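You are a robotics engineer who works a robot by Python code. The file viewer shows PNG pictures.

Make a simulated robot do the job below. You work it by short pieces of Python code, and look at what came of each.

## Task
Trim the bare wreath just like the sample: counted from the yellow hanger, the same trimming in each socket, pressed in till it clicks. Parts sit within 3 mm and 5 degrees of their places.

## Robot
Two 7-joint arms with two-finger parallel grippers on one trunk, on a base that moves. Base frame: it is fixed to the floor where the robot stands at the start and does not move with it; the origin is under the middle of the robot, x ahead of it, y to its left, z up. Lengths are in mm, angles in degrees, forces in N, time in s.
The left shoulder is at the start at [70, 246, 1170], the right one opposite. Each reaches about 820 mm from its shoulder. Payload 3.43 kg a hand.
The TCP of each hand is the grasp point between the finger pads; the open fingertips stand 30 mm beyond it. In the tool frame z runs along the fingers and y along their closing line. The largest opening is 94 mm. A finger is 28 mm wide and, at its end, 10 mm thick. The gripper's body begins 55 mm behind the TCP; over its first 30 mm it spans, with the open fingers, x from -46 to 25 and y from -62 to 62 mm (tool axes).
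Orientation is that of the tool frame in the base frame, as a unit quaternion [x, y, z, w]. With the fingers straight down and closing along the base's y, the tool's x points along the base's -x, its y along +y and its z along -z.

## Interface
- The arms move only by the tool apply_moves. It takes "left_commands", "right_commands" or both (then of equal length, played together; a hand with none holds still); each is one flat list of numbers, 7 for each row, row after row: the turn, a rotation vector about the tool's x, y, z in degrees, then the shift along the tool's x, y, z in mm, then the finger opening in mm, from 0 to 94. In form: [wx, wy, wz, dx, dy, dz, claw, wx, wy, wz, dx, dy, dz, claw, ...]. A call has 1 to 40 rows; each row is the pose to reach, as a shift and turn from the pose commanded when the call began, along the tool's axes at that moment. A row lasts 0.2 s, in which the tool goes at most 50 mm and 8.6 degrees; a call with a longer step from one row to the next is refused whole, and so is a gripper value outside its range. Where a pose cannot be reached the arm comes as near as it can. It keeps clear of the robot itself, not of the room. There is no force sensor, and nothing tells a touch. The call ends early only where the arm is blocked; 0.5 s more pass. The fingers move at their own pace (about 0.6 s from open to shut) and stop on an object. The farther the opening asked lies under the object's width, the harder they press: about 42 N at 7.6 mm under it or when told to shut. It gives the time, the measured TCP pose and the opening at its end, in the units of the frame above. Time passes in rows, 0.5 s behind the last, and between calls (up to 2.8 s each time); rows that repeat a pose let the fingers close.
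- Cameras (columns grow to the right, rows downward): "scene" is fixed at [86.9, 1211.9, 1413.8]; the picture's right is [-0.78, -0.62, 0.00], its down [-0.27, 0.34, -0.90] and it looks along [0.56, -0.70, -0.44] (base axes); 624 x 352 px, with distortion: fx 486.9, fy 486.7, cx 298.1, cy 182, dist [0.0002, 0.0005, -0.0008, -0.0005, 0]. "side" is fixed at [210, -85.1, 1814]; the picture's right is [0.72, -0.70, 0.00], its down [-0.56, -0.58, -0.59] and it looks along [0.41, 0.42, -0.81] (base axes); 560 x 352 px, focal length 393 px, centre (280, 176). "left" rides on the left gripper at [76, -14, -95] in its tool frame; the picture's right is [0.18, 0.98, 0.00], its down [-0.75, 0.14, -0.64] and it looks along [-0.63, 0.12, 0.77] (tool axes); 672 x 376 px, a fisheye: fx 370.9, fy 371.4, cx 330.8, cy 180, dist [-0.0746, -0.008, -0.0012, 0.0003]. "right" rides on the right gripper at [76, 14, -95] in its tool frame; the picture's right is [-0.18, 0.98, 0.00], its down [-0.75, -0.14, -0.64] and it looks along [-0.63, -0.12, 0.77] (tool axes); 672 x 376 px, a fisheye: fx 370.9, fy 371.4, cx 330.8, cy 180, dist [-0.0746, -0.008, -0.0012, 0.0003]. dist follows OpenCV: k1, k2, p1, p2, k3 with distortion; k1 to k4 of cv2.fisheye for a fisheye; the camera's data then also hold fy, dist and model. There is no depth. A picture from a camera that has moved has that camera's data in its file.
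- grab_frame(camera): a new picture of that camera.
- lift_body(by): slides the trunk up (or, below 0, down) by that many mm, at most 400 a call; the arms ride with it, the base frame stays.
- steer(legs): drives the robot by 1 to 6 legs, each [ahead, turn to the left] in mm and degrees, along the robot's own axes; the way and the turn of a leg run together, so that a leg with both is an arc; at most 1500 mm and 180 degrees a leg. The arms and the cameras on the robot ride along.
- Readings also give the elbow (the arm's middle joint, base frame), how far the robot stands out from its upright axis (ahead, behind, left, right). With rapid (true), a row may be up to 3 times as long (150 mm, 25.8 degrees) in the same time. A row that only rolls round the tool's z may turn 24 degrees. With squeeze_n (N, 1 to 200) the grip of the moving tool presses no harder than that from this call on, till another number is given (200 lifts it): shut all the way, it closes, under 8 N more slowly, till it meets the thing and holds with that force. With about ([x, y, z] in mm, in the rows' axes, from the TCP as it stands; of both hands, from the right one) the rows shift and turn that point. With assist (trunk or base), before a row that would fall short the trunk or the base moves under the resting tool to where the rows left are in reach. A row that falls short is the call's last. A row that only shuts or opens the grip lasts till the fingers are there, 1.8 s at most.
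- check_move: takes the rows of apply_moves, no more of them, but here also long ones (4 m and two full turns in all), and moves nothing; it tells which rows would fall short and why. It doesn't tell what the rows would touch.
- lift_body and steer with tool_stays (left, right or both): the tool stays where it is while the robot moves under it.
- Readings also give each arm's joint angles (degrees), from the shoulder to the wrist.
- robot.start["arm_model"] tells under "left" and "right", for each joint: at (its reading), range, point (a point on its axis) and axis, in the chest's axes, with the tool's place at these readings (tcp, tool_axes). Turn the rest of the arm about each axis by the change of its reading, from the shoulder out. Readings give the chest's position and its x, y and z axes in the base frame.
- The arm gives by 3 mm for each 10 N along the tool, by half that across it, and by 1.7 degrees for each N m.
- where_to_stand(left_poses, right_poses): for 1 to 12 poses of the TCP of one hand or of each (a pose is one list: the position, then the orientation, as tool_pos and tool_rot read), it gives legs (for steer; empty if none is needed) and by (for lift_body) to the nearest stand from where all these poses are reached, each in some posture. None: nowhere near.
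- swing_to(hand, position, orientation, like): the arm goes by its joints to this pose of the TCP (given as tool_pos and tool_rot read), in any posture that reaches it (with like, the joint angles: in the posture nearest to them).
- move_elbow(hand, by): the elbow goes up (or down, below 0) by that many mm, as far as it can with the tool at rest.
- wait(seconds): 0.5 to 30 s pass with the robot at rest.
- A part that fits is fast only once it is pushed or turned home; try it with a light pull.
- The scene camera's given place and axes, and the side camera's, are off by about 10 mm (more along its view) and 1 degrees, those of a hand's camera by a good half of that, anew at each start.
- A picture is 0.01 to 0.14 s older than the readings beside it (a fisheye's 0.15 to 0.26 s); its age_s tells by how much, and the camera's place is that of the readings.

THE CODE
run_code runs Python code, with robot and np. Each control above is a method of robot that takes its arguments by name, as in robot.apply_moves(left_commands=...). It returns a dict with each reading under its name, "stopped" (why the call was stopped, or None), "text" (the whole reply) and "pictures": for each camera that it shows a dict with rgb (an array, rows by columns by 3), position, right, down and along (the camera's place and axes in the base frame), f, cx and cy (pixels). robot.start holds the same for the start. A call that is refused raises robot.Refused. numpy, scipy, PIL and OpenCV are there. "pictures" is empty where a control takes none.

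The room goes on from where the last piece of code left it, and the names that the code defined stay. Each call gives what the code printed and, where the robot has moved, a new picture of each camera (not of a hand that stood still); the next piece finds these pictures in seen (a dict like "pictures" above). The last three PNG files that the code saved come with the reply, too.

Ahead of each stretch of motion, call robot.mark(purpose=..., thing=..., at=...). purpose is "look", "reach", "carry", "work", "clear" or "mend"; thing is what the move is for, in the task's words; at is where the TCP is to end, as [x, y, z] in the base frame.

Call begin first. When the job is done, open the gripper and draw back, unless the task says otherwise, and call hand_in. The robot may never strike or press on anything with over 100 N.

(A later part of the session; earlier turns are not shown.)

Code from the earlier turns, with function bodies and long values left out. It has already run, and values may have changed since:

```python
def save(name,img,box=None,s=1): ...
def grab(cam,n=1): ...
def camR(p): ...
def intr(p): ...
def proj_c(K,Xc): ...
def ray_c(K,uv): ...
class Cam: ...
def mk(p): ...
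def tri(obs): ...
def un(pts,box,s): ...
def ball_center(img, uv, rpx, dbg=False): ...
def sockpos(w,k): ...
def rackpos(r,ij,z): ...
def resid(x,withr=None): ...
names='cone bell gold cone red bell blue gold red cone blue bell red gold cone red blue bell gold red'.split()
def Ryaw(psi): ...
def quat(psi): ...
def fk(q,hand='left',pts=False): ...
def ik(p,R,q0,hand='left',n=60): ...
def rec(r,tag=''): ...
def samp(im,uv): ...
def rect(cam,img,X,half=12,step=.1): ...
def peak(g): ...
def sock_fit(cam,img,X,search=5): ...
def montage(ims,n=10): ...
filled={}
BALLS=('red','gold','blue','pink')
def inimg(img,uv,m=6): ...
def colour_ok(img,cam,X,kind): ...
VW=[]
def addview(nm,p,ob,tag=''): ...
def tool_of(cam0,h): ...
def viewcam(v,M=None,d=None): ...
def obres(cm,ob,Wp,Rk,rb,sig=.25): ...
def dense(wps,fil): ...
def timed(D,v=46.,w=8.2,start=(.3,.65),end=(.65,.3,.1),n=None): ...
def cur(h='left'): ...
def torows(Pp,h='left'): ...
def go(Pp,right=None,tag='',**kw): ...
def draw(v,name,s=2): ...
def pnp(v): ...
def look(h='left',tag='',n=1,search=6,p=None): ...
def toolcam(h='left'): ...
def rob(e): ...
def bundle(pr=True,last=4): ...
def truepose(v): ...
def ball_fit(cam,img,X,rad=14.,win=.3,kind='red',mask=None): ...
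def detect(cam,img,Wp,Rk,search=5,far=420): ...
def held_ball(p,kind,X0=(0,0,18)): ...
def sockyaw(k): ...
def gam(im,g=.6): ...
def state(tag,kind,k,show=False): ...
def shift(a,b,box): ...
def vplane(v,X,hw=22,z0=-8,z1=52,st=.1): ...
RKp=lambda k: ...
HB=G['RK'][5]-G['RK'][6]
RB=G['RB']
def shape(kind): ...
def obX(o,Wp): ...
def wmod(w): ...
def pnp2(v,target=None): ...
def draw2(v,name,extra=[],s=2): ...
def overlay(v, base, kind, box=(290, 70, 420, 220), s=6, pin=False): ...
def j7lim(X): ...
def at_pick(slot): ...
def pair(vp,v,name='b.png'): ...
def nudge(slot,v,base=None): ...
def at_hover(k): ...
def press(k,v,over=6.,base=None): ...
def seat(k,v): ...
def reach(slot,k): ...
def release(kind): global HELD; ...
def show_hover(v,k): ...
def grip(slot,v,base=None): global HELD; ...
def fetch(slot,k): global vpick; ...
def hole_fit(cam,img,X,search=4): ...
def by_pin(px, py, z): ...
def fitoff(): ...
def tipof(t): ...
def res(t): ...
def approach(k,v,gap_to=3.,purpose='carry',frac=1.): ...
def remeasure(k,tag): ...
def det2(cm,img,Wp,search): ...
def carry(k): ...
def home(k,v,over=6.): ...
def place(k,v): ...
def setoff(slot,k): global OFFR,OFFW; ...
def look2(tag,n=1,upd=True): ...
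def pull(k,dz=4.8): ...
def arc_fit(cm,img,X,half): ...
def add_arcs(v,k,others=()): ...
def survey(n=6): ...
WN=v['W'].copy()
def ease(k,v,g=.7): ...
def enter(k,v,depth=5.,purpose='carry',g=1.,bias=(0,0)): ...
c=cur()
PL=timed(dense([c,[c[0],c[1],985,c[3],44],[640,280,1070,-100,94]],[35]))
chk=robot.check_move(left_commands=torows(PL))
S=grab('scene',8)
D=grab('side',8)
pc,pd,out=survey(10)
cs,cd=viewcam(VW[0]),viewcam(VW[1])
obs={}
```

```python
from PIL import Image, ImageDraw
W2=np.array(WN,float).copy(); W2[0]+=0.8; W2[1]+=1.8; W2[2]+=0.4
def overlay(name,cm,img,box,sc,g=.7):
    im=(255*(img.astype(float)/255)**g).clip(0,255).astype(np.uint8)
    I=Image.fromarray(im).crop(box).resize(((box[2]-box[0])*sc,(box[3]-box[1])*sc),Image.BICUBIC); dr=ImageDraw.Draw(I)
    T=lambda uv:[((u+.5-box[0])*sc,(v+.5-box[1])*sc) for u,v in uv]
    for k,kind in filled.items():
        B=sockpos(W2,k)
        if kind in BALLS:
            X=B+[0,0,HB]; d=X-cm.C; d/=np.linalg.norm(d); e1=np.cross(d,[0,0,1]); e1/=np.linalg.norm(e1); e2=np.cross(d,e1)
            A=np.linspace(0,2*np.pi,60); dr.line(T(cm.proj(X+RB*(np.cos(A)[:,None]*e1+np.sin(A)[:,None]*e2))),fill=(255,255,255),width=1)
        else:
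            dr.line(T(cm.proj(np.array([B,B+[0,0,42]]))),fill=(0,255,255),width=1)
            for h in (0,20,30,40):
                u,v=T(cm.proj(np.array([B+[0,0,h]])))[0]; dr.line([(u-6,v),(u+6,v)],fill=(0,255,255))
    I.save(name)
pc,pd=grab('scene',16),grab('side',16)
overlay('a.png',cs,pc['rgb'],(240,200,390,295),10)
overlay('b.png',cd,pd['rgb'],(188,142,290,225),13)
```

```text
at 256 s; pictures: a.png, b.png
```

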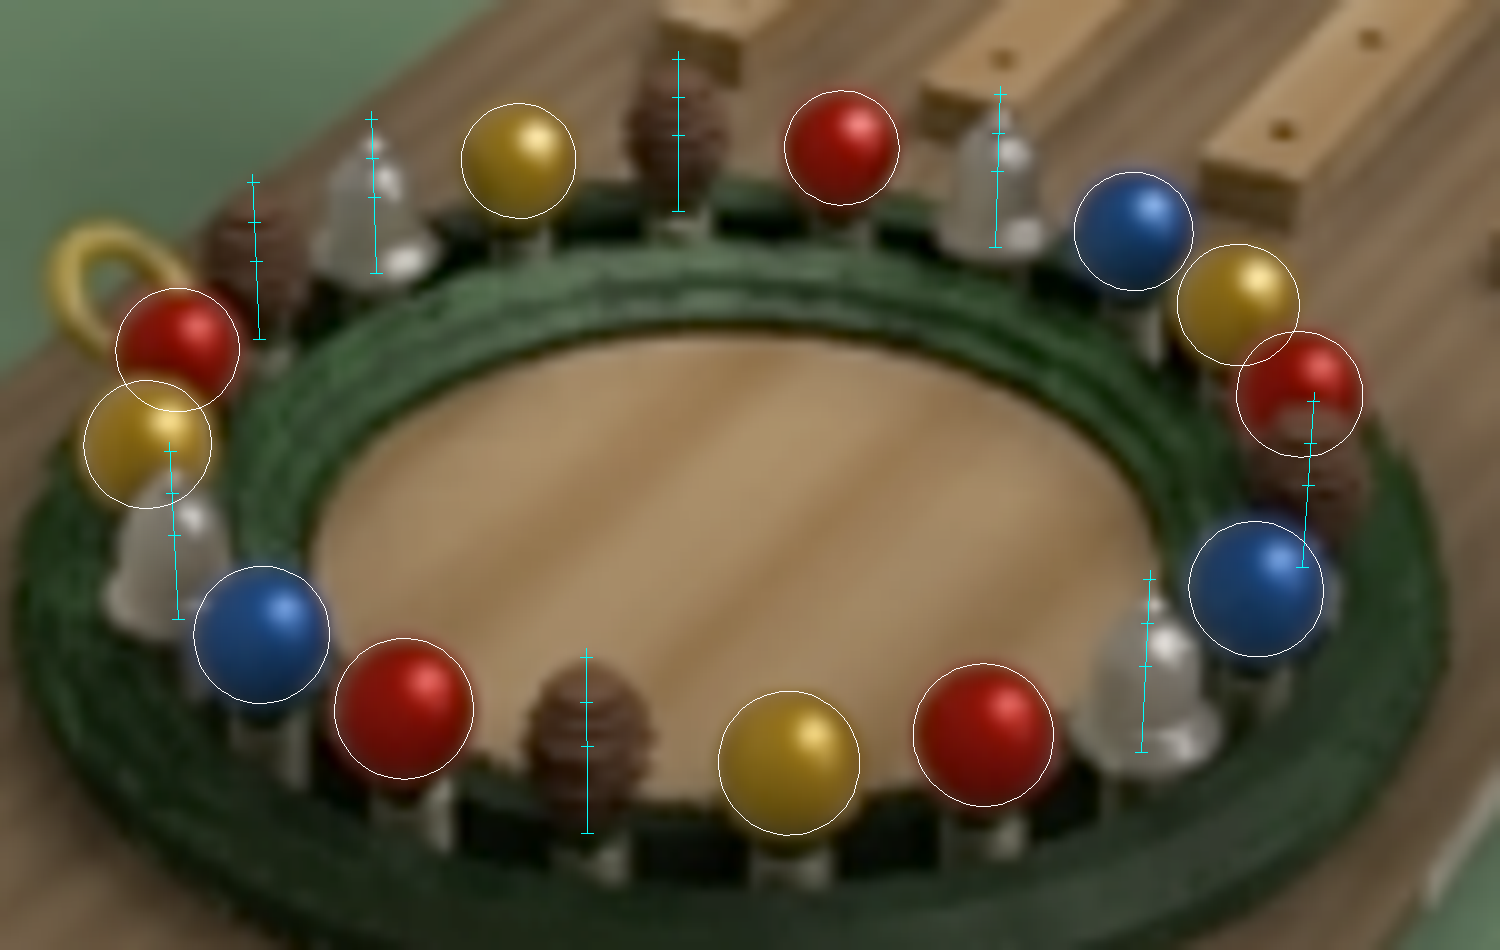

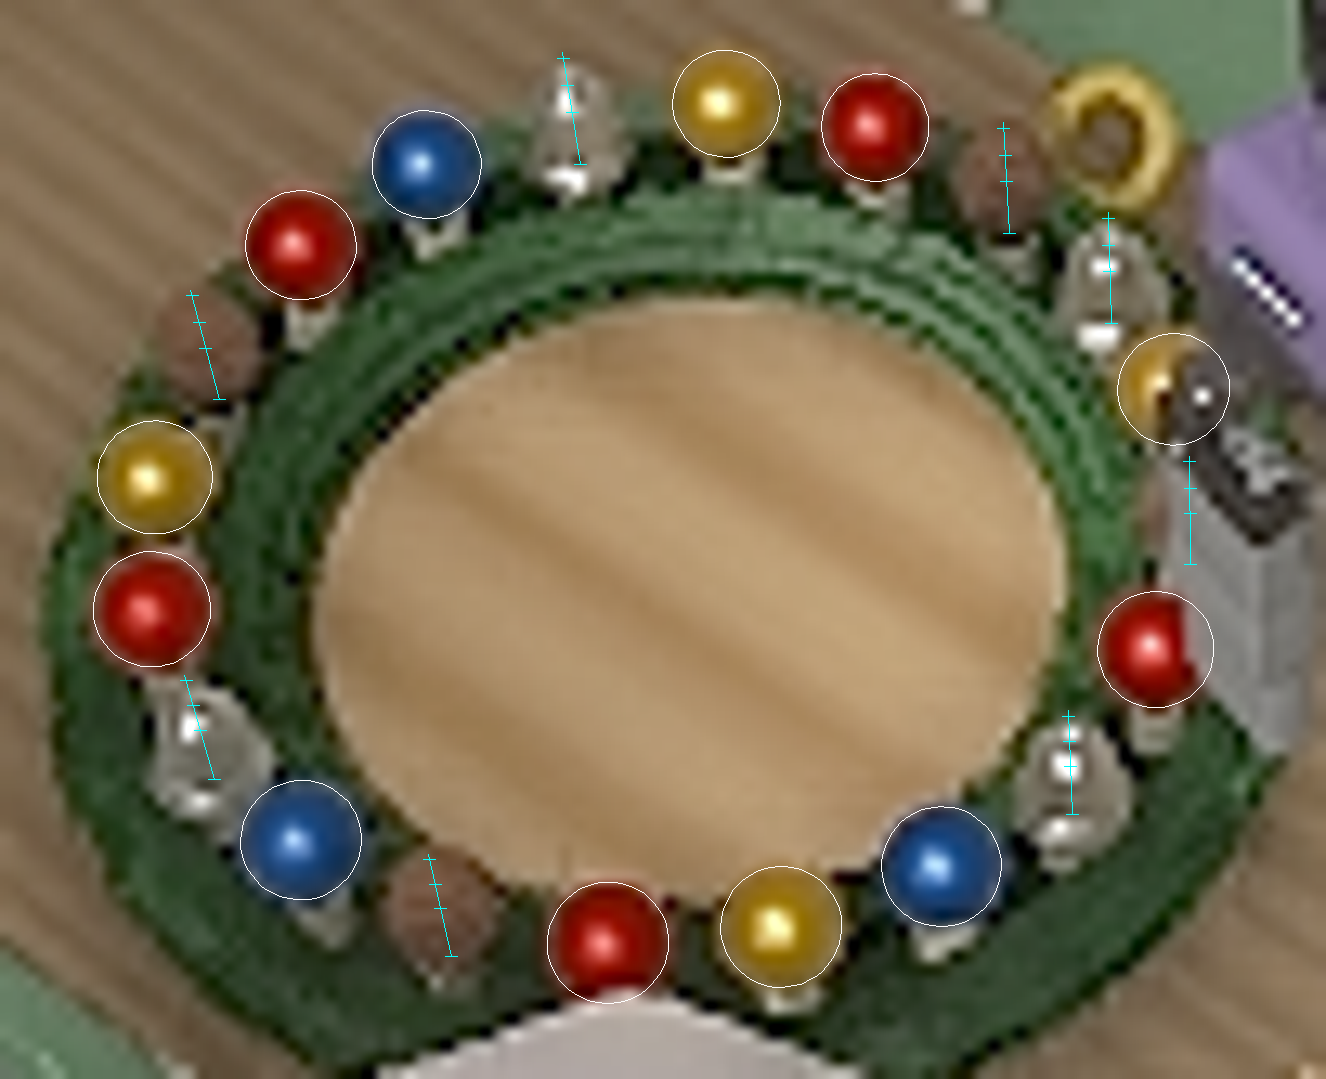

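Request:
hand_in()

```text
Handed in.
```

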